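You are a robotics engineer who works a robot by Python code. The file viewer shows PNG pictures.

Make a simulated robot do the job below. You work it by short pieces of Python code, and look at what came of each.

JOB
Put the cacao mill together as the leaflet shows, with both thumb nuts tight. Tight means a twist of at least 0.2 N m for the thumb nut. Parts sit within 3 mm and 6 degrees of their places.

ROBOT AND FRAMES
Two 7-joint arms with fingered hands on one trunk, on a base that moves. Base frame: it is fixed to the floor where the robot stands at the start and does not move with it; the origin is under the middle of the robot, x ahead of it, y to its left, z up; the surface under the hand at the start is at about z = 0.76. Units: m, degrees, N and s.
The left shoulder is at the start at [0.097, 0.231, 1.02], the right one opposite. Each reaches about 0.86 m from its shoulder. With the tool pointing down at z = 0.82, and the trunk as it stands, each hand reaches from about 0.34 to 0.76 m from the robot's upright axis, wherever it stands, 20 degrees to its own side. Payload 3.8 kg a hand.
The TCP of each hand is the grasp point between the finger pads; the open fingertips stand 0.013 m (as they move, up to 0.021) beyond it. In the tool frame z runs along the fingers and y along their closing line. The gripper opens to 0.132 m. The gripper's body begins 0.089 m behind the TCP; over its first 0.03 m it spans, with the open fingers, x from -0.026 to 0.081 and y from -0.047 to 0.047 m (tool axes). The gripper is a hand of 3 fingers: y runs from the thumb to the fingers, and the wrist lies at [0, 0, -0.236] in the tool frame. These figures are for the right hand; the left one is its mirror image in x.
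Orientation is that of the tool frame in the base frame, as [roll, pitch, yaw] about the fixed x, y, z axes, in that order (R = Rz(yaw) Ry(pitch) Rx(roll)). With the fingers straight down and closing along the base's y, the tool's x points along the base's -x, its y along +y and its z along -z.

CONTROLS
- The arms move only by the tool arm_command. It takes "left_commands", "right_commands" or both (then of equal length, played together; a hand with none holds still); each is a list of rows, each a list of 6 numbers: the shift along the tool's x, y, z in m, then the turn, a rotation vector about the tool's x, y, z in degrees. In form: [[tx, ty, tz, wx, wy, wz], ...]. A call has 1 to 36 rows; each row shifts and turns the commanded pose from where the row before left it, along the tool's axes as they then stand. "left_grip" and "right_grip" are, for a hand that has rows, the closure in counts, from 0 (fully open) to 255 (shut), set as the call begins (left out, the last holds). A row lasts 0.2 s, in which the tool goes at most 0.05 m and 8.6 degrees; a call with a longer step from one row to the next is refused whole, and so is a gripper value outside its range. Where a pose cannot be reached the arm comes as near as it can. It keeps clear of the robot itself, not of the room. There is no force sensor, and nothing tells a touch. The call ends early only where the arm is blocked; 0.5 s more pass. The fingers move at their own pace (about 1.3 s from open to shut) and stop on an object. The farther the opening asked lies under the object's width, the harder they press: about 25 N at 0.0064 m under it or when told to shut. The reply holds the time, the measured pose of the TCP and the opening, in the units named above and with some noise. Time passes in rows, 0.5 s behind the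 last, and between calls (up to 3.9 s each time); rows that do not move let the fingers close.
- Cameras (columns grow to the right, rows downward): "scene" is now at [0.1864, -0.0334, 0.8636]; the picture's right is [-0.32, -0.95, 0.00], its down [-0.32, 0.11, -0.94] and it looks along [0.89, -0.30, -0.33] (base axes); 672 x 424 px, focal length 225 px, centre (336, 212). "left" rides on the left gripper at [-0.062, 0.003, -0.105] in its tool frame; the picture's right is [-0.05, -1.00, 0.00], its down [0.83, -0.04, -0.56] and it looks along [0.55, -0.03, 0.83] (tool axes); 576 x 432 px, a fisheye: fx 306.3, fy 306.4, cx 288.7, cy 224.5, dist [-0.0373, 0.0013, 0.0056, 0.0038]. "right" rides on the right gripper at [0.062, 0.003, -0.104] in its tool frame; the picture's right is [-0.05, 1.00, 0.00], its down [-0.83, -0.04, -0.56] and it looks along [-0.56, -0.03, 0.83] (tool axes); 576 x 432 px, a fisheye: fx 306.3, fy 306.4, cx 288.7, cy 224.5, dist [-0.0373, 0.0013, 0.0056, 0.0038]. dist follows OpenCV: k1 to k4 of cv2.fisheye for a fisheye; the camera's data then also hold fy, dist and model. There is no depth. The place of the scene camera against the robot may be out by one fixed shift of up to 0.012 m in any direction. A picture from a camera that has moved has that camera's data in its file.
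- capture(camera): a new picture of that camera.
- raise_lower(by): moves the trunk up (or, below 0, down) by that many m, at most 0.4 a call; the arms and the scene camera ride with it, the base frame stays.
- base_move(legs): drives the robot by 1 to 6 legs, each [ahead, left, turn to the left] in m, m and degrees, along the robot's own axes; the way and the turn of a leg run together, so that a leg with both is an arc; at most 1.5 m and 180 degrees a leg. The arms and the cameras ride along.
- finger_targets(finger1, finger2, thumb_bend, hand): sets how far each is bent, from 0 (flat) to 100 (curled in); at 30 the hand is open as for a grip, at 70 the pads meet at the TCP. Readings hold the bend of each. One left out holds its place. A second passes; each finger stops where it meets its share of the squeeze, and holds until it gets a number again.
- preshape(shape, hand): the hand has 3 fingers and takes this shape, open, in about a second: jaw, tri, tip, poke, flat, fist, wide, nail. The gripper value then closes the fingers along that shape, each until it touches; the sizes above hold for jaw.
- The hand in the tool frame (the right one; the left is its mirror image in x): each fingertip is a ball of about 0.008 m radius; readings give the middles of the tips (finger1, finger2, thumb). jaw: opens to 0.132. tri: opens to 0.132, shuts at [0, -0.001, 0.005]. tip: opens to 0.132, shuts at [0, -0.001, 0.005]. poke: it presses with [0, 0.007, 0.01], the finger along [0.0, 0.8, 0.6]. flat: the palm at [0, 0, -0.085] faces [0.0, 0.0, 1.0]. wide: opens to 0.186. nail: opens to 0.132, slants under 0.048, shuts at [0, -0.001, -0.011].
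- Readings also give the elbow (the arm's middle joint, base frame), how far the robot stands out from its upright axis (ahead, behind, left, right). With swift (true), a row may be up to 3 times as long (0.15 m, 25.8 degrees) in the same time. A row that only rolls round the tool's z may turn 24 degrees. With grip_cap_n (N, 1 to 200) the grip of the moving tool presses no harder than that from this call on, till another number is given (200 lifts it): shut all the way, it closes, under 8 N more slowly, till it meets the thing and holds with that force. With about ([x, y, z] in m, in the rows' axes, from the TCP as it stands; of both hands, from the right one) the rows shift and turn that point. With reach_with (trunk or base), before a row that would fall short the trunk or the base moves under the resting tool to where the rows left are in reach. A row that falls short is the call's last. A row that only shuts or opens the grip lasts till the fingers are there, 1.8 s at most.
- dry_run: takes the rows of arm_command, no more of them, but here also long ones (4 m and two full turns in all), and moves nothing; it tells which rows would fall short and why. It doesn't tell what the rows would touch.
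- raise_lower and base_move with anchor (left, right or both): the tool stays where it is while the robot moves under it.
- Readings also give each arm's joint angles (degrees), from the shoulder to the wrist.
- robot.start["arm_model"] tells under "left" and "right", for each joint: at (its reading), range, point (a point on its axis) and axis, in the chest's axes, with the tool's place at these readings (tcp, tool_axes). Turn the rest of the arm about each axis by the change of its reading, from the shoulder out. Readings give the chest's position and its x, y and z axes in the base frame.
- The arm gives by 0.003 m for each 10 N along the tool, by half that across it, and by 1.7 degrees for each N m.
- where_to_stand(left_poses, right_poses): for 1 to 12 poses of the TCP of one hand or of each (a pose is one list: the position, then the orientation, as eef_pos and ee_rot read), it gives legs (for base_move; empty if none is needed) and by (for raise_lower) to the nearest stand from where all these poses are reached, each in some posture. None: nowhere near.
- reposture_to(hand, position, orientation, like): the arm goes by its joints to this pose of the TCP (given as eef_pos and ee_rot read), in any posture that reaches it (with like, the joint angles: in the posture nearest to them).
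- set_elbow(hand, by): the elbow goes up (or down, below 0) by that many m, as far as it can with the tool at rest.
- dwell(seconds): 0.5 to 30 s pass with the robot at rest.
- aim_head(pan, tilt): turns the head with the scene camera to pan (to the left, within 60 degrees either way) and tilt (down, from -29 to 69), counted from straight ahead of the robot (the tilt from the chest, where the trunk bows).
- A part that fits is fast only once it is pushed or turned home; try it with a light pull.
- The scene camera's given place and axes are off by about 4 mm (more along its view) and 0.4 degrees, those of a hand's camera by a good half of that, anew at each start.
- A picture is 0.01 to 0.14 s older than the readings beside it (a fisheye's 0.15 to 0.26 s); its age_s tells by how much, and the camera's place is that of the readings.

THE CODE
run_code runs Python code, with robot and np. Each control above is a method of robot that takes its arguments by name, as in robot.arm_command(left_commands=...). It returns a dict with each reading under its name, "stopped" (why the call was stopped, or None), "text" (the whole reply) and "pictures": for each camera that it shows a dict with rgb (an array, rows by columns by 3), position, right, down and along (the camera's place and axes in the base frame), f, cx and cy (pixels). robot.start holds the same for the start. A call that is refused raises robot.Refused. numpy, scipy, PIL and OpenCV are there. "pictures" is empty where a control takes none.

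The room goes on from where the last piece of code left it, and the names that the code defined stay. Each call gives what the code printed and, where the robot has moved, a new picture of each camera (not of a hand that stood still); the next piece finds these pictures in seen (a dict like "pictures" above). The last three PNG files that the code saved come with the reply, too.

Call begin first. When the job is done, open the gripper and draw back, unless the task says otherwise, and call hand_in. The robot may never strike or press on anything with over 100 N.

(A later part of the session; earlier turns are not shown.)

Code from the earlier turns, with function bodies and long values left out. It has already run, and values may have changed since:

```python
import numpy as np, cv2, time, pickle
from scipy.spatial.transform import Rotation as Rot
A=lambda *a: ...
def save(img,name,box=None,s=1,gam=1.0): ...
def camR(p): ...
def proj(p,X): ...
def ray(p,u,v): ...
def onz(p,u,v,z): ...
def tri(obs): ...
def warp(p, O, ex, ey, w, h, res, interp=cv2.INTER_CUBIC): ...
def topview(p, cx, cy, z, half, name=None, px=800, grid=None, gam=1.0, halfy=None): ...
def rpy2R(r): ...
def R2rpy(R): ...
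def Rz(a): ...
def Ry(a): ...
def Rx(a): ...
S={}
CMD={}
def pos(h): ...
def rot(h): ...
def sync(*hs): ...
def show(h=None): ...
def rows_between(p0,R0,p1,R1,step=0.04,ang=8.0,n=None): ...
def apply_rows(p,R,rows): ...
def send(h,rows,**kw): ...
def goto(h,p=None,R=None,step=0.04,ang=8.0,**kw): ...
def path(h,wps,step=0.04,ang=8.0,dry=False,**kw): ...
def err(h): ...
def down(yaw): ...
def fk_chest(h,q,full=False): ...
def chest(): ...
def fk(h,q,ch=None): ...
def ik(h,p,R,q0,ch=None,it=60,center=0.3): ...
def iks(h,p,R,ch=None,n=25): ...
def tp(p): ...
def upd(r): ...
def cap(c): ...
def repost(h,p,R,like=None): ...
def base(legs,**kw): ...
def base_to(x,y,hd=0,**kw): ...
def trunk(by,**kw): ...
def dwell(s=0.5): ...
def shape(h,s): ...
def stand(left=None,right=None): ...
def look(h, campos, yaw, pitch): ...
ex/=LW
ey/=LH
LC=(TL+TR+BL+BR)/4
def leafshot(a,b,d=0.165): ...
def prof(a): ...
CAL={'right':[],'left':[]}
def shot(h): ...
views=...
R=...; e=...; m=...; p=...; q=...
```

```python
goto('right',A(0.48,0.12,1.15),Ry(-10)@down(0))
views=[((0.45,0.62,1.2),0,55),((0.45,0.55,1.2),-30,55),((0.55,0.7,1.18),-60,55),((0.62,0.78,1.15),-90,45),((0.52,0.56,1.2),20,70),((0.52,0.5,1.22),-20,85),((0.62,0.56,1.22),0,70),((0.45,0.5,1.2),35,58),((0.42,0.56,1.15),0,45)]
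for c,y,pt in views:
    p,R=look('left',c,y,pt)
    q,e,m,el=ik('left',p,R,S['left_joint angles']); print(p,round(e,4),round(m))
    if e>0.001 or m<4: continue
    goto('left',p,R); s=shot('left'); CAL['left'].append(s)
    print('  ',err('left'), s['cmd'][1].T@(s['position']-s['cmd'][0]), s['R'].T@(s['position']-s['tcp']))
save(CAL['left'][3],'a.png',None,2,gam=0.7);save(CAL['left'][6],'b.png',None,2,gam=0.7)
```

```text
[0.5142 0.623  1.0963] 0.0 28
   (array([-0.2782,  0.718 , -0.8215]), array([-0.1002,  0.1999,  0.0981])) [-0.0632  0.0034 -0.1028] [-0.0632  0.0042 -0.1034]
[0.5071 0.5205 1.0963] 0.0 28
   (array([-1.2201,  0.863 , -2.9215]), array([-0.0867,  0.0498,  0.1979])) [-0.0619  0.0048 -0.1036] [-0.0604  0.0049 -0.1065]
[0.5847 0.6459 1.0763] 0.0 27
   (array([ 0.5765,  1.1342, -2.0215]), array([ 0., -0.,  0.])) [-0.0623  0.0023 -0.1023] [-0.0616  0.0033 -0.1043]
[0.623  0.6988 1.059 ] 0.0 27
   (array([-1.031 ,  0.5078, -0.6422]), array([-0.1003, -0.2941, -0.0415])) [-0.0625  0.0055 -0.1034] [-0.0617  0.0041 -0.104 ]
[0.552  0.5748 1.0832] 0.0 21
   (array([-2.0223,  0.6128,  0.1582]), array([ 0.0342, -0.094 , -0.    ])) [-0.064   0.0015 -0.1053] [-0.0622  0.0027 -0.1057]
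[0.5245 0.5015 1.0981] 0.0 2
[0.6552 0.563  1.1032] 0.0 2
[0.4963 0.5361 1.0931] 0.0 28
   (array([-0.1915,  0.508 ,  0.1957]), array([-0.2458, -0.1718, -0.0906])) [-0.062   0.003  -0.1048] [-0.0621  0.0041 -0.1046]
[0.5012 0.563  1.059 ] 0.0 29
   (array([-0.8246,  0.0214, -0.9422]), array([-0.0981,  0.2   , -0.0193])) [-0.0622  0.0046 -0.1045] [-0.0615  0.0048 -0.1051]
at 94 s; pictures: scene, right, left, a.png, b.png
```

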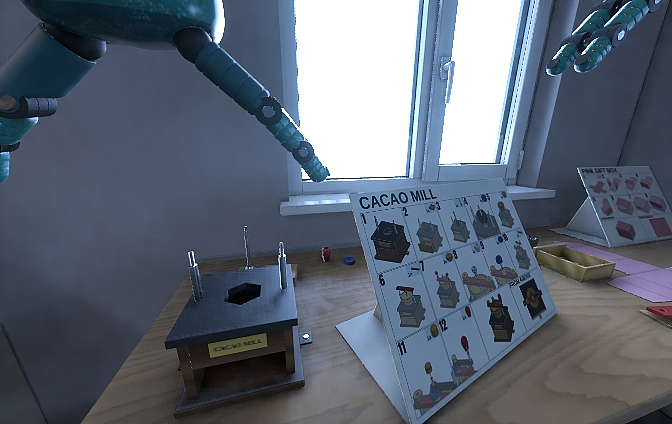

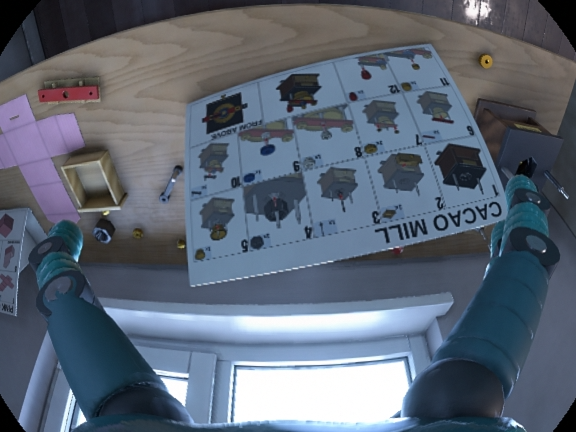

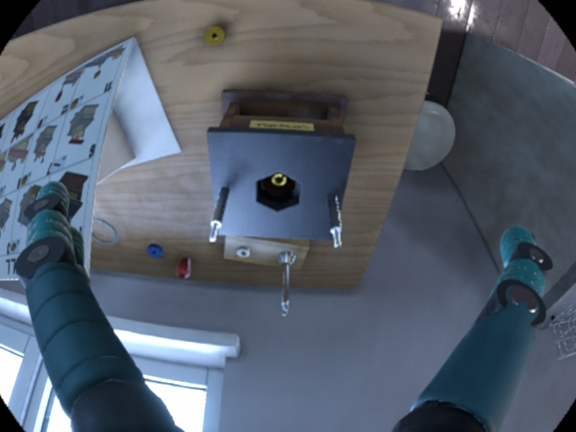

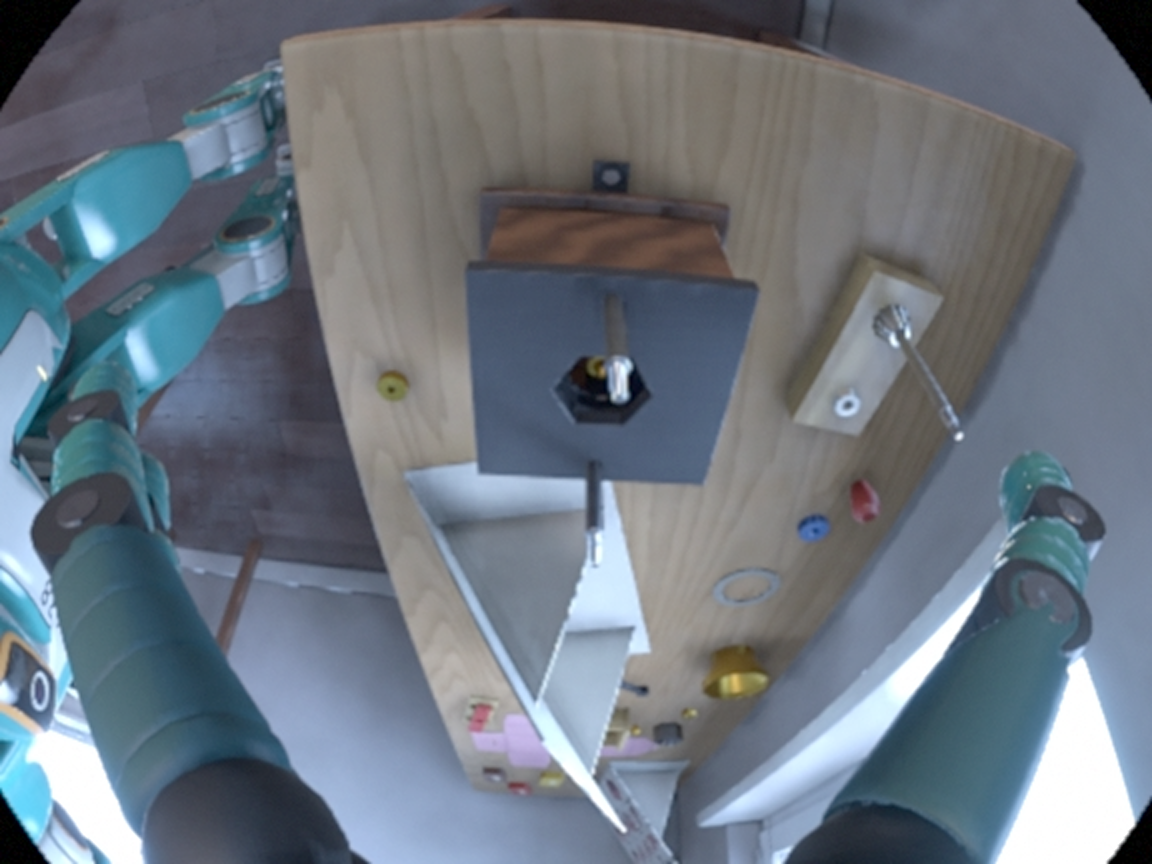

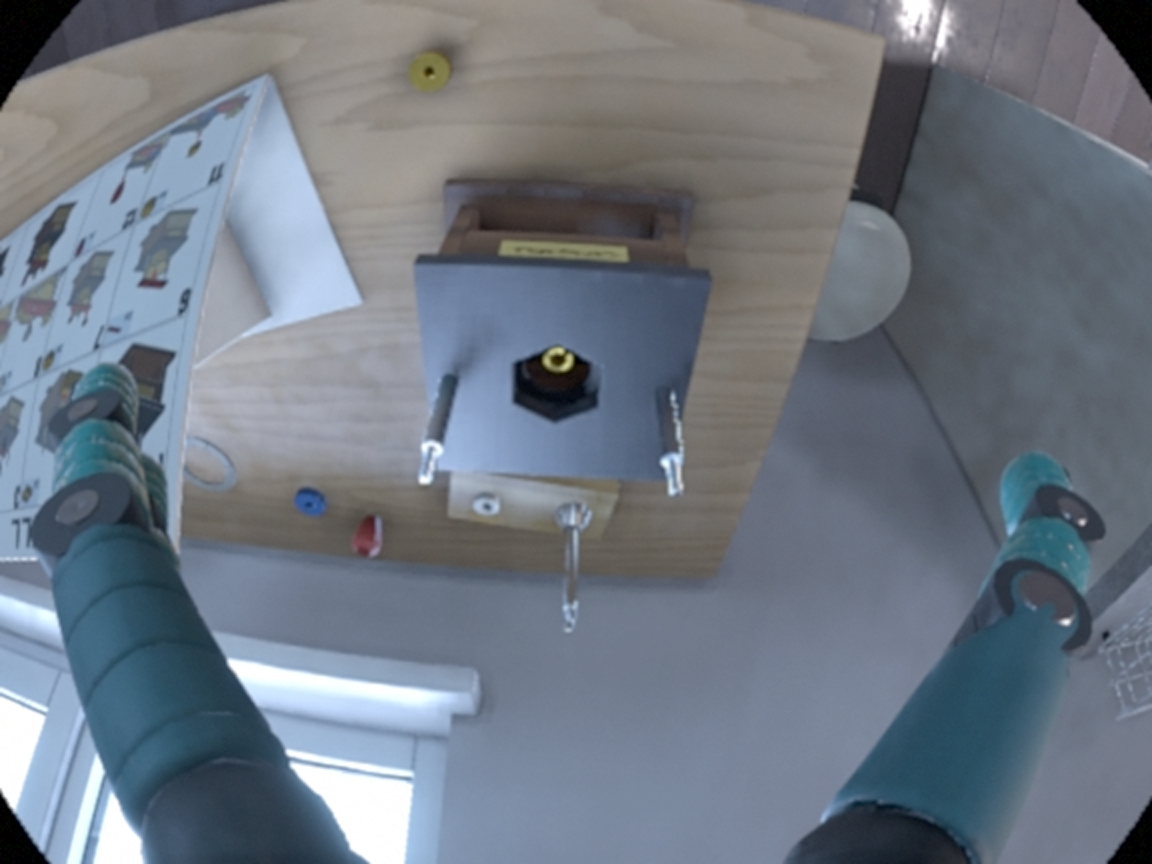

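```python
lib5 = r'''
from scipy.sparse import lil_matrix
def handmask(h):
    m=np.zeros((432,576),np.uint8); cv2.circle(m,(289,224),318,1,-1); m[412:]=0
    pl=np.array([(30,215),(90,205),(100,270),(190,390),(190,432),(70,432),(25,290)]); pr=np.array([(485,170),(550,165),(570,240),(520,432),(390,432),(420,360),(480,250)])
    if h=='left': pl,pr=[np.c_[578-q[:,0],q[:,1]+(5 if i else 10)] for i,q in enumerate((pl,pr))]
    for q in(pl,pr): cv2.fillPoly(m,[q.astype(np.int32)],0)
    return cv2.erode(m,np.ones((7,7),np.uint8))
def gray(im): return cv2.cvtColor(im,cv2.COLOR_RGB2GRAY).astype(np.float32)
def hp(g,s=6): return cv2.GaussianBlur(g,(0,0),0.8)-cv2.GaussianBlur(g,(0,0),s)
def subpeak(c):
    iy,ix=np.unravel_index(np.argmax(c),c.shape)
    if min(iy,ix)<1 or iy>c.shape[0]-2 or ix>c.shape[1]-2: return None
    g=A(c[iy,ix+1]-c[iy,ix-1],c[iy+1,ix]-c[iy-1,ix])/2
    xy=(c[iy+1,ix+1]-c[iy+1,ix-1]-c[iy-1,ix+1]+c[iy-1,ix-1])/4
    H=np.array([[c[iy,ix+1]-2*c[iy,ix]+c[iy,ix-1],xy],[xy,c[iy+1,ix]-2*c[iy,ix]+c[iy-1,ix]]])
    if np.linalg.det(H)<=1e-9: return None
    d=-np.linalg.solve(H,g)
    if np.abs(d).max()>1.2: return None
    return A(ix,iy)+d,c[iy,ix],np.linalg.eigvalsh(-H)
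def plane_tracks(pics,O,ex,ey,w,h,res,half=16,srch=10,nref=3,thr=0.8,maxc=120,mineig=0.004):
    G=[];M=[]
    n=np.cross(ex,ey)
    for p in pics:
        G.append(hp(gray(warp(p,O,ex,ey,w,h,res))))
        q=dict(p); q['rgb']=p['mask']; m=warp(q,O,ex,ey,w,h,res,cv2.INTER_NEAREST)
        d=p['position']-O
        if abs(n@d)/np.linalg.norm(d)<0.3: m[:]=0
        M.append(cv2.erode(m,np.ones((2*half+9,2*half+9),np.uint8)))
    tr=[]
    for r in nref:
        m=M[r].copy(); b=half+srch+1; m[:b]=0;m[-b:]=0;m[:,:b]=0;m[:,-b:]=0
        cs=cv2.goodFeaturesToTrack(G[r],maxc,0.002,half*1.3,mask=m,blockSize=half)
        if cs is None: continue
        for x,y in cs[:,0].astype(int):
            T=G[r][y-half:y+half+1,x-half:x+half+1]; ob=[]
            for i in range(len(pics)):
                if not M[i][y,x]: continue
                c=cv2.matchTemplate(G[i][y-b+1:y+b,x-b+1:x+b],T,cv2.TM_CCOEFF_NORMED); s=subpeak(c)
                if s is None or s[1]<thr or s[2][0]<mineig: continue
                xx,yy=s[0]-srch+A(x,y)
                ob.append((i,proj(pics[i],O+ex*(xx-w/2)*res+ey*(yy-h/2)*res)))
            if len(ob)>=3: tr.append((O+ex*(x-w/2)*res+ey*(y-h/2)*res,ob))
    return tr
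def withpose(p,c,R):
    q=dict(p); q['position']=c; q['right'],q['down'],q['along']=R.T; return q
def corr(p,x):
    R=camR(p); return withpose(p,p['position']+R@x[:3],R@Rot.from_rotvec(x[3:6]).as_matrix())
def BA(pics,tracks,sp=0.001,sr=np.radians(0.1),spx=0.3,mount0=None,smount=(0.004,0.008)):
    n=len(pics); m=len(tracks); cams=sorted(set(p['cam'] for p in pics)); nc=len(cams)
    ci=[cams.index(p['cam']) for p in pics]
    oi=np.array([i for t in tracks for i,uv in t[1]]); oj=np.array([j for j,t in enumerate(tracks) for o in t[1]]); ouv=np.array([uv for t in tracks for i,uv in t[1]])
    idx=[np.where(oi==i)[0] for i in range(n)]
    mt=np.zeros(6*nc) if mount0 is None else np.concatenate([mount0[c] for c in cams])
    D=np.zeros((n,6)); X=np.array([t[0] for t in tracks]); mo=mt.reshape(nc,6).copy()
    sd=np.array([[sp]*3+[sr]*3]*n); sm=np.array([smount[0]]*3+[smount[1]]*3)
    import scipy.sparse as sp_, scipy.sparse.linalg as sl
    for it in range(12):
        r=np.zeros((len(oi),2)); Jc=np.zeros((len(oi),2,6)); Jx=np.zeros((len(oi),2,3))
        for i in range(n):
            k=idx[i]
            if not len(k): continue
            x=mo[ci[i]]+D[i]; q=corr(pics[i],x); u=proj(q,X[oj[k]]); r[k]=u-ouv[k]
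            for a in range(6):
                e=np.zeros(6); e[a]=1e-6; Jc[k,:,a]=(proj(corr(pics[i],x+e),X[oj[k]])-u)/1e-6
            for a in range(3):
                e=np.zeros(3); e[a]=1e-6; Jx[k,:,a]=(proj(q,X[oj[k]]+e)-u)/1e-6
        rn=np.linalg.norm(r,axis=1); w=1/spx/np.sqrt(1+(rn/(max(0.5,4*0.6**it)))**2)
        N=6*nc+6*n+3*m; rows=np.arange(2*len(oi)).reshape(-1,2)
        I=[];J=[];V=[]
        for off,Jm in((6*np.array(ci)[oi],Jc),(6*nc+6*oi,Jc),(6*nc+6*n+3*oj,Jx)):
            k=Jm.shape[2]; I.append(np.repeat(rows[:,:,None],k,2).ravel()); J.append(np.broadcast_to(off[:,None,None]+np.arange(k),Jm.shape).ravel()); V.append((Jm*w[:,None,None]).ravel())
        Js=sp_.csr_matrix((np.concatenate(V),(np.concatenate(I),np.concatenate(J))),shape=(2*len(oi),N))
        pw=np.r_[np.tile(1/sm**2,nc),(1/sd**2).ravel(),np.full(3*m,1/0.05**2)]; cur=np.r_[mo.ravel()-mt,D.ravel(),np.zeros(3*m)]
        H=(Js.T@Js+sp_.diags(pw)).tocsc(); g=Js.T@(r*w[:,None]).ravel()+pw*cur
        lu=sl.splu(H); d=-lu.solve(g)
        mo+=d[:6*nc].reshape(nc,6); D+=d[6*nc:6*nc+6*n].reshape(n,6); X+=d[6*nc+6*n:].reshape(m,3)
    E=np.zeros((N,6*nc)); E[:6*nc]=np.eye(6*nc); sig=np.sqrt(np.diag(lu.solve(E)[:6*nc]))
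    return dict(zip(cams,mo)),D,X,rn,oi,sig.reshape(nc,6)
'''
open('lib5.py','w').write(lib5); exec(lib5)
pics=[]
for h in('right','left'):
    for p in CAL[h]:
        p['cam']=h; p['mask']=handmask(h); pics.append(p)
t0=time.time()
tr1=plane_tracks(pics,LC,ex,ey,520,380,0.0008,nref=[0,3,10],thr=0.8)
tr2=plane_tracks(pics,A(0.7,0.3,0.76),A(0,-1,0),A(-1,0,0),1100,620,0.001,nref=[1,7,9,12,15],thr=0.8,maxc=200,mineig=0.003)
tr3=plane_tracks(pics,A(0.645,0.56,0.86),A(0,-1,0),A(-1,0,0),300,300,0.0008,nref=[1,9],thr=0.85,maxc=20)
print(len(tr1),len(tr2),len(tr3),time.time()-t0)
mo,D,X,rn,oi,sig=BA(pics,tr1+tr2)
sc=np.r_[[1000]*3,[57.3]*3]
print({k:v*sc for k,v in mo.items()}); print(sig*sc)
for i in range(len(pics)): print(i,(oi==i).sum(),np.round(np.median(rn[oi==i]),2) if (oi==i).any() else '',np.round(D[i]*sc,2))
print(np.median(X[len(tr1):,2]))
```

```text
304 204 16 38.08196783065796
{'left': array([ 0.712 , -2.8583,  1.9856, -0.1703, -0.2854, -0.1306]), 'right': array([ 0.454 ,  0.32  , -1.3429, -0.2137,  0.3312, -0.0862])}
[[0.6705 0.8445 1.2782 0.0551 0.0776 0.0941]
 [0.6215 0.7147 1.3181 0.0528 0.0661 0.0974]]
0 321 0.07 [ 0.52  0.31 -0.73 -0.06 -0.03  0.06]
1 332 0.08 [0.12 1.44 0.32 0.02 0.03 0.04]
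2 268 0.11 [-0.73 -1.44  0.9  -0.03 -0.04 -0.04]
3 300 0.05 [ 0.18 -0.35 -0.01 -0.06  0.09 -0.  ]
4 257 0.06 [-0.74 -0.11 -0.52  0.04 -0.    0.15]
5 261 0.08 [ 0.52  0.57  0.15  0.01 -0.05 -0.13]
6 183 0.09 [-1.41 -1.07 -0.89  0.07 -0.02 -0.01]
7 323 0.08 [ 0.12  0.45  0.23  0.   -0.01 -0.04]
8 377 0.08 [ 1.45  0.23  0.46 -0.01  0.05 -0.03]
9 180 0.12 [ 0.45  1.06 -0.53 -0.06  0.06  0.04]
10 254 0.1 [-0.44 -0.81  0.28  0.09  0.01 -0.13]
11 60 0.2 [-0.39 -0.08 -0.22 -0.05  0.01  0.06]
12 62 0.4 [ 0.64  0.26  0.33  0.05 -0.11  0.17]
13 82 0.19 [-1.21  0.08  1.09  0.02 -0.02 -0.05]
14 215 0.11 [ 0.03  0.01 -0.33  0.01  0.03 -0.06]
15 204 0.12 [ 0.98 -0.7  -0.49 -0.07 -0.01 -0.03]
0.7635729183245237
at 94 s; pictures: none, as the robot has not moved
```

```python
for h in('right','left'):
    a=[];b=[];c=[]
    for i,p in enumerate(pics):
        if p['cam']!=h: continue
        q=corr(p,mo[h]+D[i]); pc,Rc=p['cmd']
        a.append(np.r_[Rc.T@(q['position']-pc)*1000,np.degrees(Rot.from_matrix(Rc.T@camR(q)).as_rotvec())])
        b.append(np.r_[p['R'].T@(q['position']-p['tcp'])*1000,np.degrees(Rot.from_matrix(p['R'].T@camR(q)).as_rotvec())])
        c.append(np.r_[Rc.T@(p['position']-pc)*1000,np.degrees(Rot.from_matrix(Rc.T@camR(p)).as_rotvec())])
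    print(h); print(np.round(a,2)); print('std vs cmd',np.std(a,0)); print('std vs reading',np.std(b,0)); print('given vs cmd',np.std(c,0),np.mean(c,0))
```

```text
right
[[  60.43    3.26 -104.62  -26.19  -27.05   89.5 ]
 [  61.89    3.31 -105.78  -26.36  -27.26   89.81]
 [  62.82    3.77 -105.18  -26.1   -27.16   89.5 ]
 [  62.84    3.8  -107.31  -26.27  -27.19   89.57]
 [  61.24    3.5  -105.47  -26.2   -27.1    89.81]
 [  61.82    4.07 -105.05  -26.16  -27.3    89.93]
 [  62.      4.92 -105.24  -26.11  -27.5    89.67]
 [  63.34    4.54 -104.71  -26.41  -27.27   89.76]
 [  62.68    3.66 -104.98  -26.37  -27.33   89.65]]
std vs cmd [0.8568 0.5248 0.7632 0.1099 0.1265 0.1423]
std vs reading [0.8147 0.5972 0.4813 0.062  0.0794 0.0404]
given vs cmd [1.2095 1.1046 1.0339 0.1008 0.147  0.1619] [  61.6573    3.3901 -104.0684  -25.8494  -27.3078   89.9087]
left
[[ -63.92    2.32 -100.61  -26.26   27.11  -90.22]
 [ -63.74    4.65  -99.68  -26.2    27.25  -90.18]
 [ -63.83    2.03  -99.21  -26.26   27.2   -89.99]
 [ -63.4     4.17 -100.    -26.13   27.5   -89.75]
 [ -64.6     2.   -101.23  -26.42   27.18  -89.98]
 [ -63.46    2.31 -101.84  -26.46   26.95  -90.11]
 [ -64.38    3.04 -101.31  -26.15   27.11  -90.03]]
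std vs cmd [0.4131 0.9941 0.8936 0.1194 0.1554 0.145 ]
std vs reading [0.6084 0.5911 0.5554 0.0659 0.0744 0.0587]
given vs cmd [0.7052 1.3574 1.0187 0.129  0.2052 0.097 ] [ -62.5824    3.5826 -103.8193  -25.8769   27.2891  -90.0247]
at 94 s; pictures: none, as the robot has not moved
```

```python
MOUNT={}
for h in('right','left'):
    b=[];Rs=[]
    for i,p in enumerate(pics):
        if p['cam']!=h: continue
        q=corr(p,mo[h]+D[i])
        for pc,Rc in (p['cmd'],(p['tcp'],p['R'])):
            b.append(Rc.T@(q['position']-pc)); Rs.append(Rc.T@camR(q))
    MOUNT[h]=(np.mean(b,0),Rot.from_matrix(np.array(Rs)).mean().as_matrix())
print(MOUNT)
CP=[corr(p,mo[p['cam']]+D[i]) for i,p in enumerate(pics)]
MO=mo
lib6=r'''
def cap(c,n=1):
    ps=[tp(robot.capture(camera=c)['pictures'][c]) for i in range(n)]; p=ps[-1]
    if n>1: p['rgb']=np.mean([q['rgb'].astype(float) for q in ps],0).round().astype(np.uint8)
    p['cam']=c
    if c=='scene': return corr(p,MO['scene']) if 'scene' in MO else p
    p=corr(p,MO[c]); t,M=MOUNT[c]
    c2=pos(c)+rot(c)@t; R2=rot(c)@M
    p=withpose(p,0.45*p['position']+0.55*c2,Rot.from_matrix([camR(p),R2]).mean().as_matrix())
    p['cmd']=CMD[c]; p['read']=(pos(c),rot(c)); p['w']=S[c+'_width']; return p
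def toolof(p):
    t,M=MOUNT[p['cam']]; R=camR(p)@M.T; return p['position']-R@t,R
def shot(h,n=2,d=0.5):
    if d: dwell(d)
    return cap(h,n)
def vcam(p,X,half,px=500,up=(0,0,1),gam=0.75):
    # virtual pinhole view centred on X, upright, covering +-half m at X
    X=np.array(X,float); d=X-p['position']; L=np.linalg.norm(d); d/=L
    r=np.cross(d,up)
    if np.linalg.norm(r)<0.15: r=np.cross(d,A(1,0,0))
    r/=np.linalg.norm(r); dn=np.cross(d,r); res=2*half/px
    im=warp(p,X,r,dn,px,px,res); im=(255*(im/255.)**gam).astype(np.uint8)
    return dict(rgb=np.ascontiguousarray(im),position=p['position'],right=r,down=dn,along=d,f=L/res,cx=px/2,cy=px/2)
def draw(v,curves,col=(0,255,0),dots=True):
    for c in curves:
        uv=proj(v,np.array(c,float).reshape(-1,3))
        if dots or len(uv)==1:
            for u in uv:
                if np.abs(u).max()<5000: cv2.circle(v['rgb'],tuple(int(round(t*16)) for t in u),10 if len(uv)>1 else 30,col,-1,cv2.LINE_AA,4)
        else: cv2.polylines(v['rgb'],[np.round(uv*16).astype(np.int32)],False,col,1,cv2.LINE_AA,4)
    return v
def circ(c,r,n=40,R=None):
    a=np.linspace(0,2*np.pi,n,endpoint=False); P=r*np.c_[np.cos(a),np.sin(a),0*a]
    return np.array(c,float)+(P if R is None else P@R.T)
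def seg(a,b,n=15): return np.linspace(np.array(a,float),np.array(b,float),n)
def tile(vs,name,cols=3):
    ims=[v['rgb'] if isinstance(v,dict) else v for v in vs]
    while len(ims)%cols and len(ims)>cols: ims.append(np.zeros_like(ims[0]))
    save(np.vstack([np.hstack(ims[i:i+cols]) for i in range(0,len(ims),cols)]),name)
'''
open('lib6.py','w').write(lib6); exec(lib6)
V=[vcam(CP[i],(0.645,0.56,0.87),0.13,600) for i in (15,12,8)]
tile(V,'a.png')
```

```text
{'right': (array([ 0.062 ,  0.0036, -0.1052]), array([[-0.0466, -0.8289, -0.5575],
       [ 0.9989, -0.0405, -0.0232],
       [-0.0034, -0.558 ,  0.8298]])), 'left': (array([-0.0635,  0.0032, -0.101 ]), array([[-0.051 ,  0.8288,  0.5572],
       [-0.9987, -0.045 , -0.0245],
       [ 0.0047, -0.5577,  0.83  ]]))}
at 94 s; pictures: a.png
```

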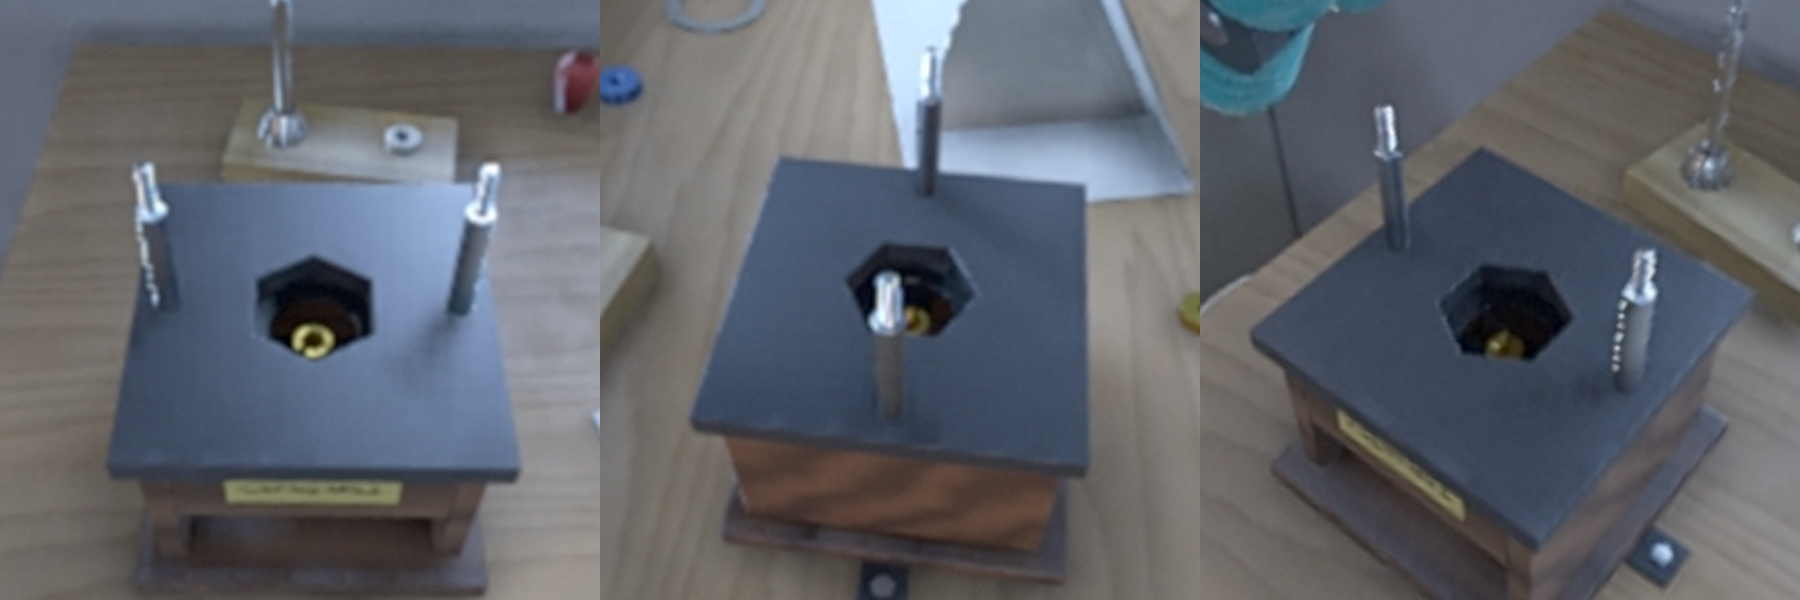

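```python
def T(V,*pts,name=''):
    px=V[0]['rgb'].shape[1]; ob=[]
    for u,v in pts:
        cols=3; i=int(u//px)+cols*int(v//px); ob.append((V[i],u%px,v%px))
    X,e=tri(ob); print(name,X,e); return X
T(V,(108,466),(1087,466),(1251,334),name='top FL')
T(V,(519,470),(1087,186),(1531,540),name='top FR')
T(V,(692,416),(1481,148),name='top BL')
T(V,(780,156),(1752,290),name='top BR')
T(V,(143,170),(888,279),(1384,111),name='postL top')
T(V,(490,171),(932,51),(1645,258),name='postR top')
T(V,(151,210),(888,320),(1388,150),name='postL sh')
T(V,(481,212),(930,92),(1639,292),name='postR sh')
T(V,(312,339),(913,319),(1504,344),name='bearing')
T(V,(135,585),(1066,574),(1271,463),name='base FL top')
T(V,(312,254),(846,280),(1547,267),name='hex back')
```

```text
top FL [0.5657 0.631  0.8693] [[1.7, -0.6], [1.8, 1.8], [0.7, -0.9]]
top FR [0.5625 0.4795 0.8712] [[-0.8, 0.8], [0.9, 0.1], [1.8, -1.0]]
top BL [0.7171 0.6286 0.8719] [[1.5, 1.2], [1.1, -0.9]]
top BR [0.7156 0.4767 0.8724] [[-0.3, -0.3], [-0.4, 0.3]]
postL top [0.6415 0.6156 0.948 ] [[1.5, -1.1], [2.1, 2.7], [0.7, -1.2]]
postR top [0.6396 0.4915 0.948 ] [[2.5, 1.8], [0.8, 2.1], [0.8, -4.2]]
postL sh [0.6418 0.6159 0.9275] [[0.8, -0.4], [1.7, 1.8], [0.9, -1.0]]
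postR sh [0.6398 0.4918 0.9283] [[0.9, -0.1], [0.6, 1.2], [0.4, -1.2]]
bearing [0.6398 0.5541 0.8492] [[1.2, -0.6], [-0.1, 0.6], [-0.9, -0.0]]
base FL top [0.558  0.6349 0.7721] [[1.5, -2.7], [2.0, 1.9], [-0.0, 0.7]]
hex back [0.6698 0.5542 0.8732] [[0.9, -1.2], [-0.9, -0.0], [-1.7, 1.2]]
at 94 s; pictures: none, as the robot has not moved
```

```python
base_to(0.0,0.45,0)
MV=[]
for c,y,pt in [((0.39,0.555,1.0),0,35),((0.385,0.555,0.88),0,18),((0.40,0.66,0.89),-30,22)]:
    p,R=look('left',c,y,pt)
    q,e,m,el=ik('left',p,R,S['left_joint angles']); print(p,round(e,4),round(m))
    if e>0.001 or m<4: continue
    goto('left',p,R); s=shot('left',3); MV.append(s); print(err('left'))
V=[vcam(p,(0.58,0.555,0.82),0.11,600,gam=0.55) for p in MV]
tile(V,'a.png')
```

```text
[0.4858 0.558  0.9245] 0.0 31
(array([-2.0842, -0.8609, -1.1267]), array([ 0.093 , -0.1002, -0.1638]))
[0.4987 0.558  0.8358] 0.0 29
(array([-0.5658,  2.3354,  0.4737]), array([ 0.0003, -0.2   ,  0.2   ]))
[0.497  0.6074 0.838 ] 0.0 29
(array([-0.6223,  2.0628,  1.2943]), array([ 0.3077, -0.2935,  0.1814]))
at 102 s; pictures: scene, right, left, a.png
```

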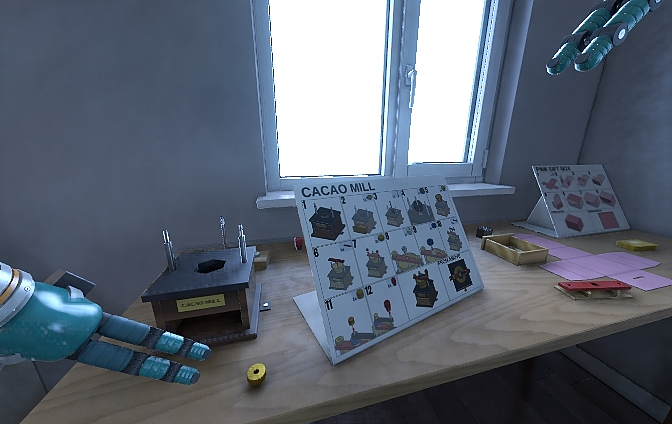

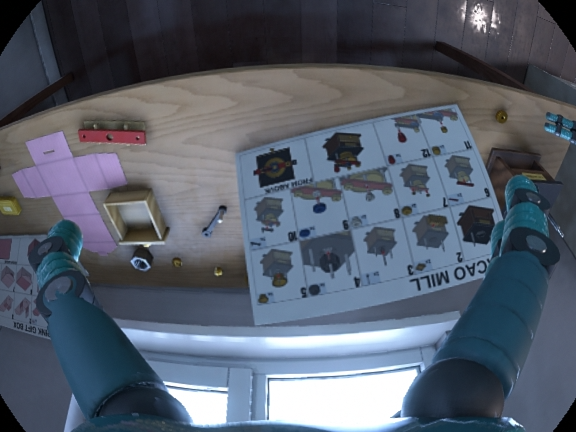

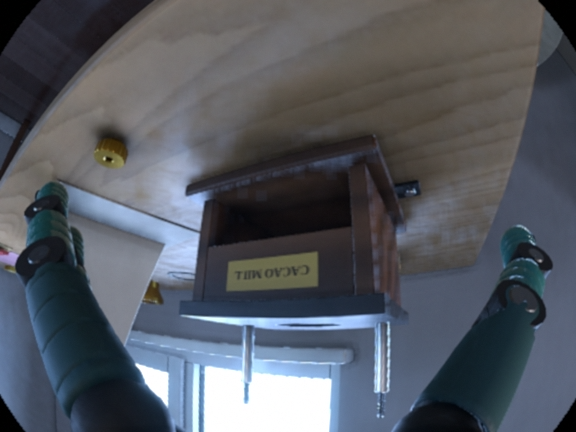

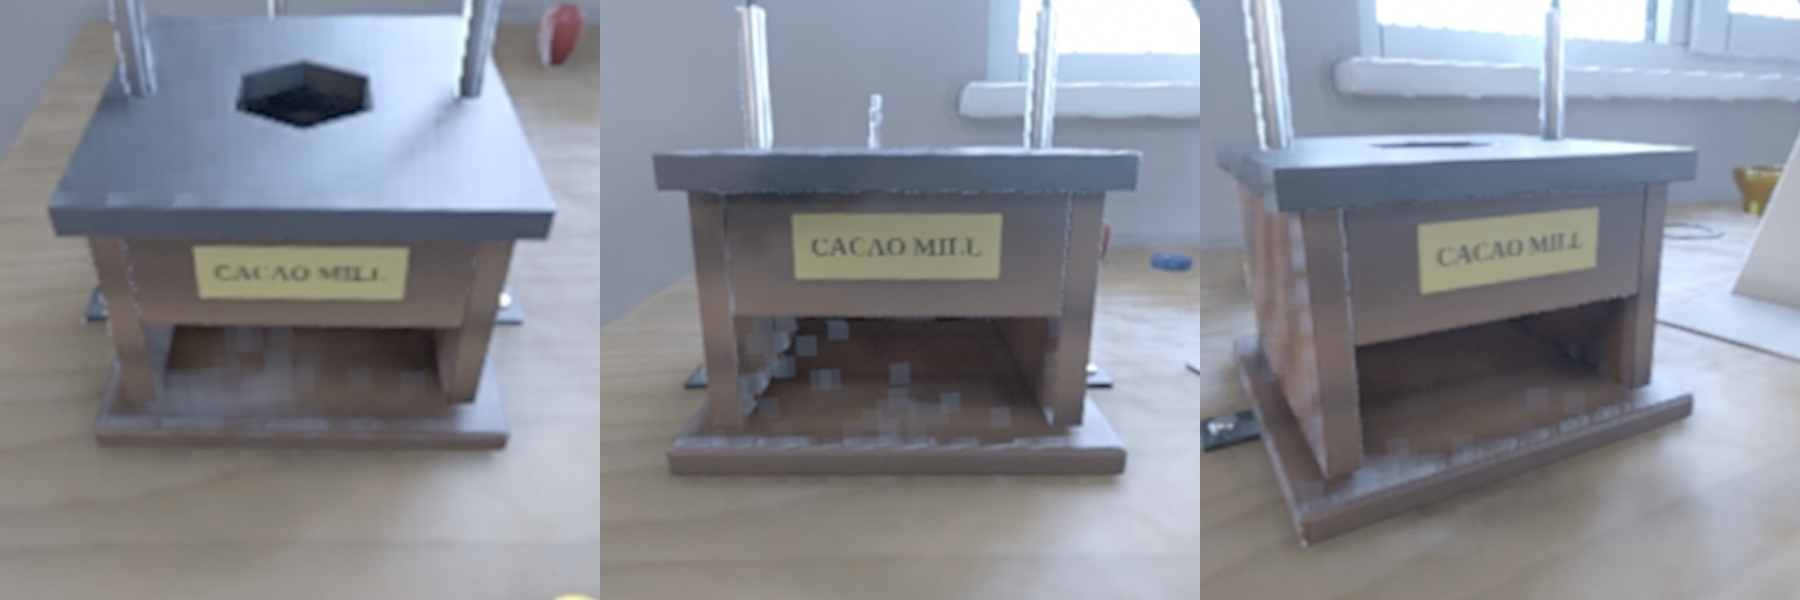

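```python
lib7=r'''
from scipy.ndimage import map_coordinates
def prep(p):
    if 'sm' not in p: p['sm']=cv2.GaussianBlur((255*(p['rgb']/255.)**0.8).astype(np.float32),(0,0),0.5)
    return p['sm']
# an edge set is (P,Tn,vis): points, tangents, visibility
def E_line(a,b,c=None,normals=None,n=None,inset=0.08):
    a=np.array(a,float); b=np.array(b,float); n=n or 14
    P=a+np.linspace(inset,1-inset,n)[:,None]*(b-a); Tn=np.tile((b-a)/np.linalg.norm(b-a),(n,1))
    vis=np.ones(n,bool)
    if normals is not None:
        d=c-P; d/=np.linalg.norm(d,axis=1)[:,None]; vis=np.any(d@np.array(normals,float).T>0.03,1)
    return P,Tn,vis
def E_circ(o,r,c,kind='all',R=np.eye(3),n=36):
    a=np.linspace(0,2*np.pi,n,endpoint=False); N=np.c_[np.cos(a),np.sin(a),0*a]@R.T; Tn=np.c_[-np.sin(a),np.cos(a),0*a]@R.T
    P=np.array(o,float)+r*N; d=c-P; d/=np.linalg.norm(d,axis=1)[:,None]; f=(d*N).sum(1)
    vis={'all':f>-2,'near':f>0.02,'far':f<-0.02}[kind]
    return P,Tn,vis
def E_cyl(a,b,r,c,n=10,r2=None,inset=0.08):
    a=np.array(a,float); b=np.array(b,float); ax=(b-a)/np.linalg.norm(b-a); d=c-a; d=d-ax*(d@ax); L=np.linalg.norm(d); d/=L; s=np.cross(ax,d)
    r2=r if r2 is None else r2; k=min(0.99,r/L); out=[]
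    for sg in(1,-1):
        o=k*d+sg*np.sqrt(1-k*k)*s; out.append(E_line(a+r*o,b+r2*o,n=n,inset=inset))
    return out
def cat(es): return [np.concatenate([e[k] for e in es]) for k in range(3)]
def find_edges(p,P,Tn,vis,w,mask=None,ming=2.0):
    sm=prep(p); u=proj(p,P); t=proj(p,P+1e-4*Tn)-u; tl=np.linalg.norm(t,axis=1); t/=np.maximum(tl,1e-9)[:,None]; nn=np.c_[-t[:,1],t[:,0]]
    s=np.arange(-w-1,w+1.01,0.25); pr=0
    for o in(-0.8,0,0.8):
        q=u[:,None,:]+s[None,:,None]*nn[:,None,:]+o*t[:,None,:]
        pr=pr+np.stack([map_coordinates(sm[...,k],[q[...,1],q[...,0]],order=1,mode='nearest') for k in range(3)],-1)/3
    g=np.linalg.norm(pr[:,4:]-pr[:,:-4],axis=2); ss=s[2:-2]
    g=cv2.GaussianBlur(g,(5,1),1.0)
    pk=np.zeros_like(g,bool); pk[:,1:-1]=(g[:,1:-1]>=g[:,:-2])&(g[:,1:-1]>g[:,2:])
    sc_=np.where(pk,np.sqrt(g)*np.exp(-0.5*(ss/(0.8*w))**2),0); k=np.clip(sc_.argmax(1),1,len(ss)-2); i=np.arange(len(P))
    a,b,c=g[i,k-1],g[i,k],g[i,k+1]; den=a-2*b+c; off=ss[k]+0.25*np.where(den<-1e-6,0.5*(a-c)/np.minimum(den,-1e-6),0)
    H,W=sm.shape[:2]
    ok=vis&(sc_.max(1)>0)&(b>ming)&(u[:,0]>3)&(u[:,0]<W-4)&(u[:,1]>3)&(u[:,1]<H-4)
    if mask is not None: ok&=mask[np.clip(u[:,1].astype(int),0,H-1),np.clip(u[:,0].astype(int),0,W-1)]>0
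    return u+off[:,None]*nn,nn,ok,b
def fit(model,x0,sig,pics,ws=(5,3,2,1.5,1.5),sp=0.0006,sr=np.radians(0.07),spx=0.5,verbose=True,ming=2.0):
    names=list(x0); n=len(pics); xv=np.array([x0[k] for k in names],float); x00=xv.copy()
    free=[i for i,k in enumerate(names) if sig.get(k,0)>0]; sg=np.array([sig[names[i]] for i in free]); nf=len(free)
    D=np.zeros((n,6)); fp=sp>0
    ev=lambda v,p: cat(model(dict(zip(names,v)),p))
    for p in pics: prep(p)
    for w in ws:
        obs=[]
        for i,p in enumerate(pics):
            q=corr(p,D[i]); P,Tn,vis=ev(xv,q); obs.append(find_edges(q,P,Tn,vis,w,p.get('mask'),ming))
        for it in range(3):
            N=nf+6*n; H=np.zeros((N,N)); g=np.zeros(N); RS=[]
            for i,p in enumerate(pics):
                uo,nn,ok,b=obs[i]; q=corr(p,D[i]); P=ev(xv,q)[0]; u=proj(q,P); r=((u-uo)*nn).sum(1); J=np.zeros((len(P),N))
                for j,k in enumerate(free):
                    v=xv.copy(); h=sg[j]*1e-3; v[k]+=h; J[:,j]=((proj(q,ev(v,q)[0])-u)*nn).sum(1)/h
                if fp:
                    for a in range(6):
                        e=np.zeros(6); e[a]=1e-6; J[:,nf+6*i+a]=((proj(corr(p,D[i]+e),P)-u)*nn).sum(1)/1e-6
                wt=ok*np.minimum(1,b/8)/spx**2/(1+(r/(0.35*w))**2); H+=J.T@(J*wt[:,None]); g+=J.T@(r*wt); RS.append(r[ok])
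            pw=np.r_[1/sg**2,np.tile([1/max(sp,1e-6)**2]*3+[1/max(sr,1e-6)**2]*3,n)]
            H+=np.diag(pw); g+=pw*np.r_[(xv-x00)[free],D.ravel()]
            d=-np.linalg.solve(H,g); xv[free]+=d[:nf]; D+=d[nf:].reshape(n,6)
    C=np.sqrt(np.diag(np.linalg.inv(H)))
    x=dict(zip(names,[float(v) for v in xv]))
    if verbose:
        if nf: print(' '.join('%s=%.4f(%.4f)'%(names[k],xv[k],C[j]) for j,k in enumerate(free)))
        print('  views:',['%d/%.2f'%(len(r),np.median(np.abs(r)) if len(r) else -1) for r in RS],'dpos mm',np.round(np.linalg.norm(D[:,:3],axis=1)*1000,1) if fp else '')
    return x,[corr(p,D[i]) for i,p in enumerate(pics)]
def over(model,x,p,X,half,px=500,gam=0.7,col=(0,255,0),up=(0,0,1)):
    v=vcam(p,X,half,px,gam=gam,up=up); P,Tn,vis=cat(model(x,p)); return draw(v,[P[vis]],col)
def frame(x): return A(x['x'],x['y'],x.get('z',0)),Rz(x.get('yaw',0))@Ry(x.get('ry',0))@Rx(x.get('rx',0))
def E_box(o,R,c,x0,x1,y0,y1,z0,z1,which='tbv',n=14):
    es=[]; W=lambda *a:o+R@A(*a); ex,ey,ez=R.T
    sides=[((x0,y0),(x0,y1),-ex),((x0,y1),(x1,y1),ey),((x1,y1),(x1,y0),ex),((x1,y0),(x0,y0),-ey)]
    for i,(a,b,nn) in enumerate(sides):
        if 't' in which: es.append(E_line(W(*a,z1),W(*b,z1),c,[nn,ez],n))
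        if 'b' in which: es.append(E_line(W(*a,z0),W(*b,z0),c,[nn],n))
        if 'v' in which: es.append(E_line(W(*b,z0),W(*b,z1),c,[nn,sides[(i+1)%4][2]],max(3,n//4),0.2))
    return es
def hexpts(af,a0=0): return [A(np.cos(np.radians(a0+60*i)),np.sin(np.radians(a0+60*i)),0)*af/np.sqrt(3) for i in range(7)]
def m_mill(x,p):
    c=p['position']; o,R=frame(x); W=lambda *a:o+R@A(*a); ex,ey,ez=R.T; h=x['top']
    es=E_box(o,R,c,-h,h,-h,h,-x['tt'],0,n=20)
    if not p.get('nohex'):
        H=hexpts(x['af'])
        for i in range(6): es.append(E_line(W(*H[i]),W(*H[i+1]),c,[ez],6,0.15))
    b=x['base']; zb=-x['zb']; zt=-x['zt']; wx=-x['wx']; wy=x['wy']; oy=x['oy']; zo=-x['zo']
    es.append(E_line(W(-b,-b,zt),W(-b,b,zt),c,[-ex])); es.append(E_line(W(-b,-b,zb),W(-b,b,zb),c,[-ex]))
    for s in(1,-1):
        es.append(E_line(W(-b,s*b,zt),W(0,s*b,zt),c,[s*ey],8))
        es.append(E_line(W(wx,s*wy,zb),W(wx,s*wy,-0.035),c,[-ex],8))
        if not p.get('drawer'): es.append(E_line(W(wx,s*oy,zb),W(wx,s*oy,zo),c,[-ex],8))
        es.append(E_line(W(wx,s*x['ly'],-x['l1']),W(wx,s*x['ly'],-x['l0']-0.006),c,[-ex],5))
        if not p.get('noposts'): es+=E_cyl(W(0,s*x['py'],0.005),W(0,s*x['py'],0.05),x['pr'],c,8)
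    if not p.get('drawer'): es.append(E_line(W(wx,-oy,zo),W(wx,oy,zo),c,[-ex]))
    es.append(E_line(W(wx,-x['ly'],-x['l1']),W(wx,x['ly'],-x['l1']),c,[-ex]))
    return es
'''
open('lib7.py','w').write(lib7); exec(lib7)
T(V,(196,296),(795,279),(1421,293),name='label BL');T(V,(405,298),(1000,278),(1596,266),name='label BR');T(V,(793,213),(1418,226),name='label TL')
T(V,(142,322),(735,317),(1357,346),name='open TL');T(V,(462,326),(1060,316),(1633,296),name='open TR');T(V,(129,400),(712,425),(1330,478),name='wall BL');T(V,(477,402),(1082,425),(1647,385),name='wall BR')
T(V,(54,233),(657,190),(1279,210),name='plate bot FL');T(V,(50,207),(654,154),(1275,169),name='plate top FL');T(V,(97,443),(669,472),(1304,545),name='base bot FL')
```

```text
label BL [0.5693 0.5908 0.831 ] [[0.3, 1.1], [0.7, -1.0], [-1.1, 0.1]]
label BR [0.5693 0.5197 0.8308] [[-2.8, 0.0], [3.1, 0.2], [-0.4, -0.4]]
label TL [0.5691 0.5905 0.8529] [[-0.1, 0.9], [0.0, -1.0]]
open TL [0.5706 0.6122 0.817 ] [[-1.0, 1.5], [2.2, -0.9], [-1.3, -0.2]]
open TR [0.5718 0.4973 0.8154] [[-2.8, -1.0], [2.4, 2.5], [0.3, -1.7]]
wall BL [0.57   0.6241 0.7746] [[-1.9, 0.6], [2.0, 0.7], [-0.2, -1.4]]
wall BR [0.5724 0.4848 0.772 ] [[-3.4, -1.3], [3.5, 1.7], [0.2, -0.7]]
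plate bot FL [0.5646 0.6317 0.8614] [[-0.5, 1.5], [2.0, -1.2], [-1.6, 0.1]]
plate top FL [0.5642 0.6311 0.872 ] [[-2.9, 0.1], [2.5, 0.5], [0.6, -0.0]]
base bot FL [0.5573 0.6363 0.7631] [[-1.9, 0.9], [2.1, 0.7], [-0.4, -1.7]]
at 102 s; pictures: none, as the robot has not moved
```

```python
for p in MV: p['mask']=handmask('left')
x0=dict(x=0.640,y=0.554,z=0.872,yaw=-0.8,top=0.076,tt=0.010,af=0.052,base=0.082,zb=0.0995,zt=0.109,wx=0.070,wy=0.070,oy=0.058,zo=0.056,ly=0.035,l1=0.041,l0=0.019,py=0.062,pr=0.006)
sig={k:0.003 for k in x0}; sig['yaw']=1
ps=MV+[CP[i] for i in(1,2,7,8,9,10,11,12,13,14,15)]
MILL,qs=fit(m_mill,x0,sig,ps,ws=(4,2.5,1.5,1.5))
tile([over(m_mill,MILL,qs[i],(0.6,0.555,0.85),0.12,600,gam=0.55) for i in(1,2,13)],'a.png')
```

```text
x=0.6411(0.0003) y=0.5541(0.0002) z=0.8717(0.0003) yaw=-0.6139(0.0280) top=0.0768(0.0001) tt=0.0117(0.0001) af=0.0501(0.0001) base=0.0846(0.0001) zb=0.0984(0.0002) zt=0.1109(0.0002) wx=0.0707(0.0001) wy=0.0693(0.0001) oy=0.0580(0.0001) zo=0.0554(0.0001) ly=0.0353(0.0001) l1=0.0419(0.0001) l0=0.0190(0.0030) py=0.0623(0.0001) pr=0.0051(0.0000)
  views: ['263/0.23', '179/0.29', '303/0.33', '293/0.23', '297/0.33', '259/0.37', '298/0.21', '258/0.22', '263/0.18', '225/0.36', '185/0.31', '266/0.32', '262/0.24', '271/0.21'] dpos mm [0.3 1.6 0.6 0.4 1.  0.9 0.5 1.  0.2 0.5 2.4 0.6 0.4 0.2]
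at 102 s; pictures: a.png
```

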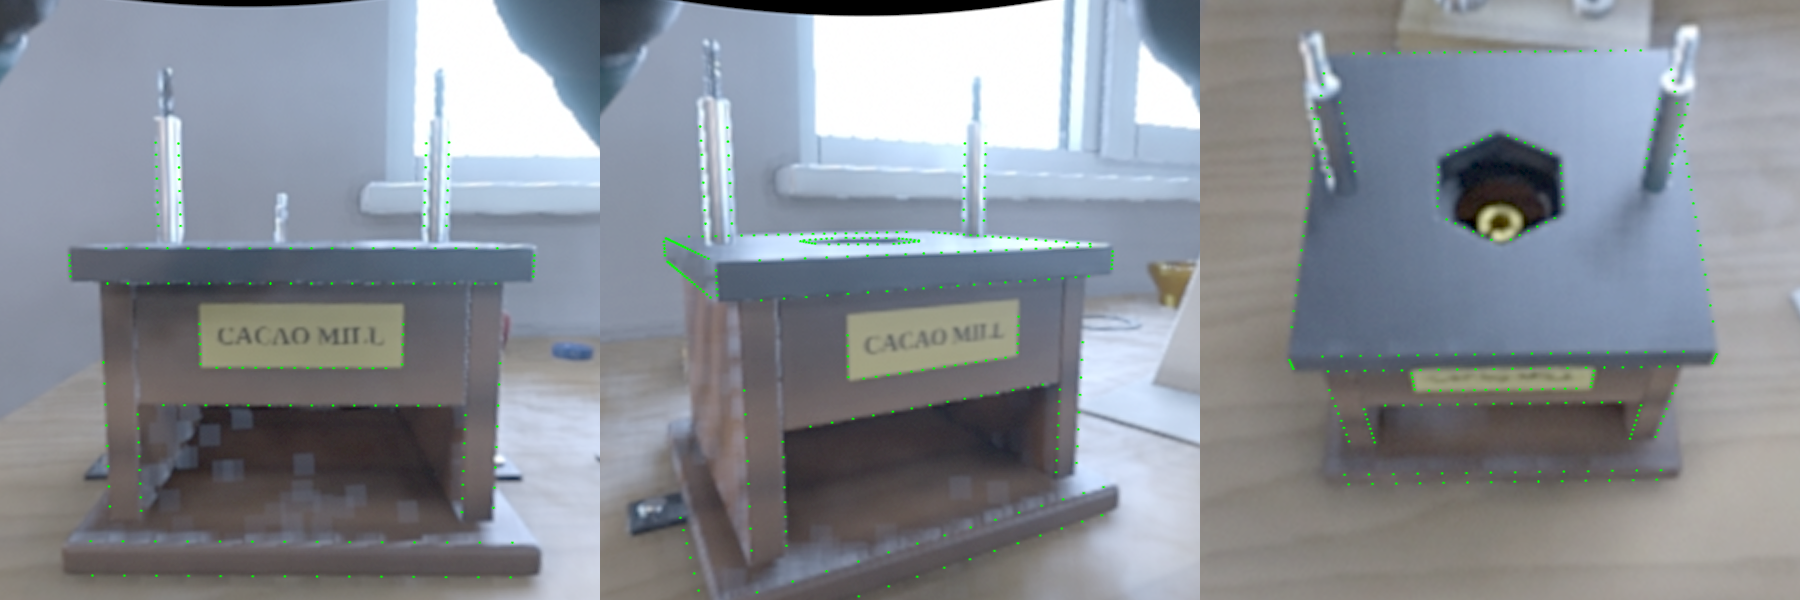

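```python
p,R=look('left',(0.40,0.70,1.15),-20,45); goto('left',p,R)
base_to(0.19,0.52,0); show()
for c,y,pt in [((0.70,0.75,1.05),-45,40),((0.80,0.78,0.93),-65,25),((0.76,0.58,1.1),-10,55),((0.78,0.5,1.02),-40,50)]:
    p,R=look('left',c,y,pt)
    q,e,m,el=ik('left',p,R,S['left_joint angles']); print(p,round(e,4),round(m),np.round(q),el)
V=[vcam(CP[i],(0.88,0.48,0.82),0.16,600) for i in (15,12,6)]
tile(V,'a.png')
```

```text
left [0.669  0.7502 1.0608] [180.  -11.3 -20. ] w 0.1858 q [ 129.   74. -115.  108.  112.  -63.  -60.] elb [0.41 0.96 1.36]
right [0.5618 0.1239 1.1514] [-179.9    9.9  179.9] w 0.1859 q [ 134.  105. -103.  114.  110.  -93.  -57.] elb [ 0.27 -0.01  1.32]
base [ 0.1864  0.5232 -0.8   ] trunk [-0.475, 0.006] out [0.522, 0.28, 0.521, 0.608]
[0.7649 0.6893 0.9665] 0.0 44 [ 88.  57. -73.  85.  92. -71. -88.] [0.4943 0.9337 1.2062]
[0.8481 0.6839 0.8723] 0.0 33 [  71.   39.  -48.   50.   90.  -67. -139.] [0.5087 0.8746 1.0924]
[0.8237 0.5718 0.9963] 0.0016 9 [105.  10. -69.  11.  87. -92. -77.] [0.5315 0.6613 1.2156]
[0.8378 0.4554 0.9223] 0.0386 17 [100.   4. -81.  19.  97. -78. -95.] [0.5234 0.6384 1.1759]
at 106 s; pictures: scene, right, left, a.png
```

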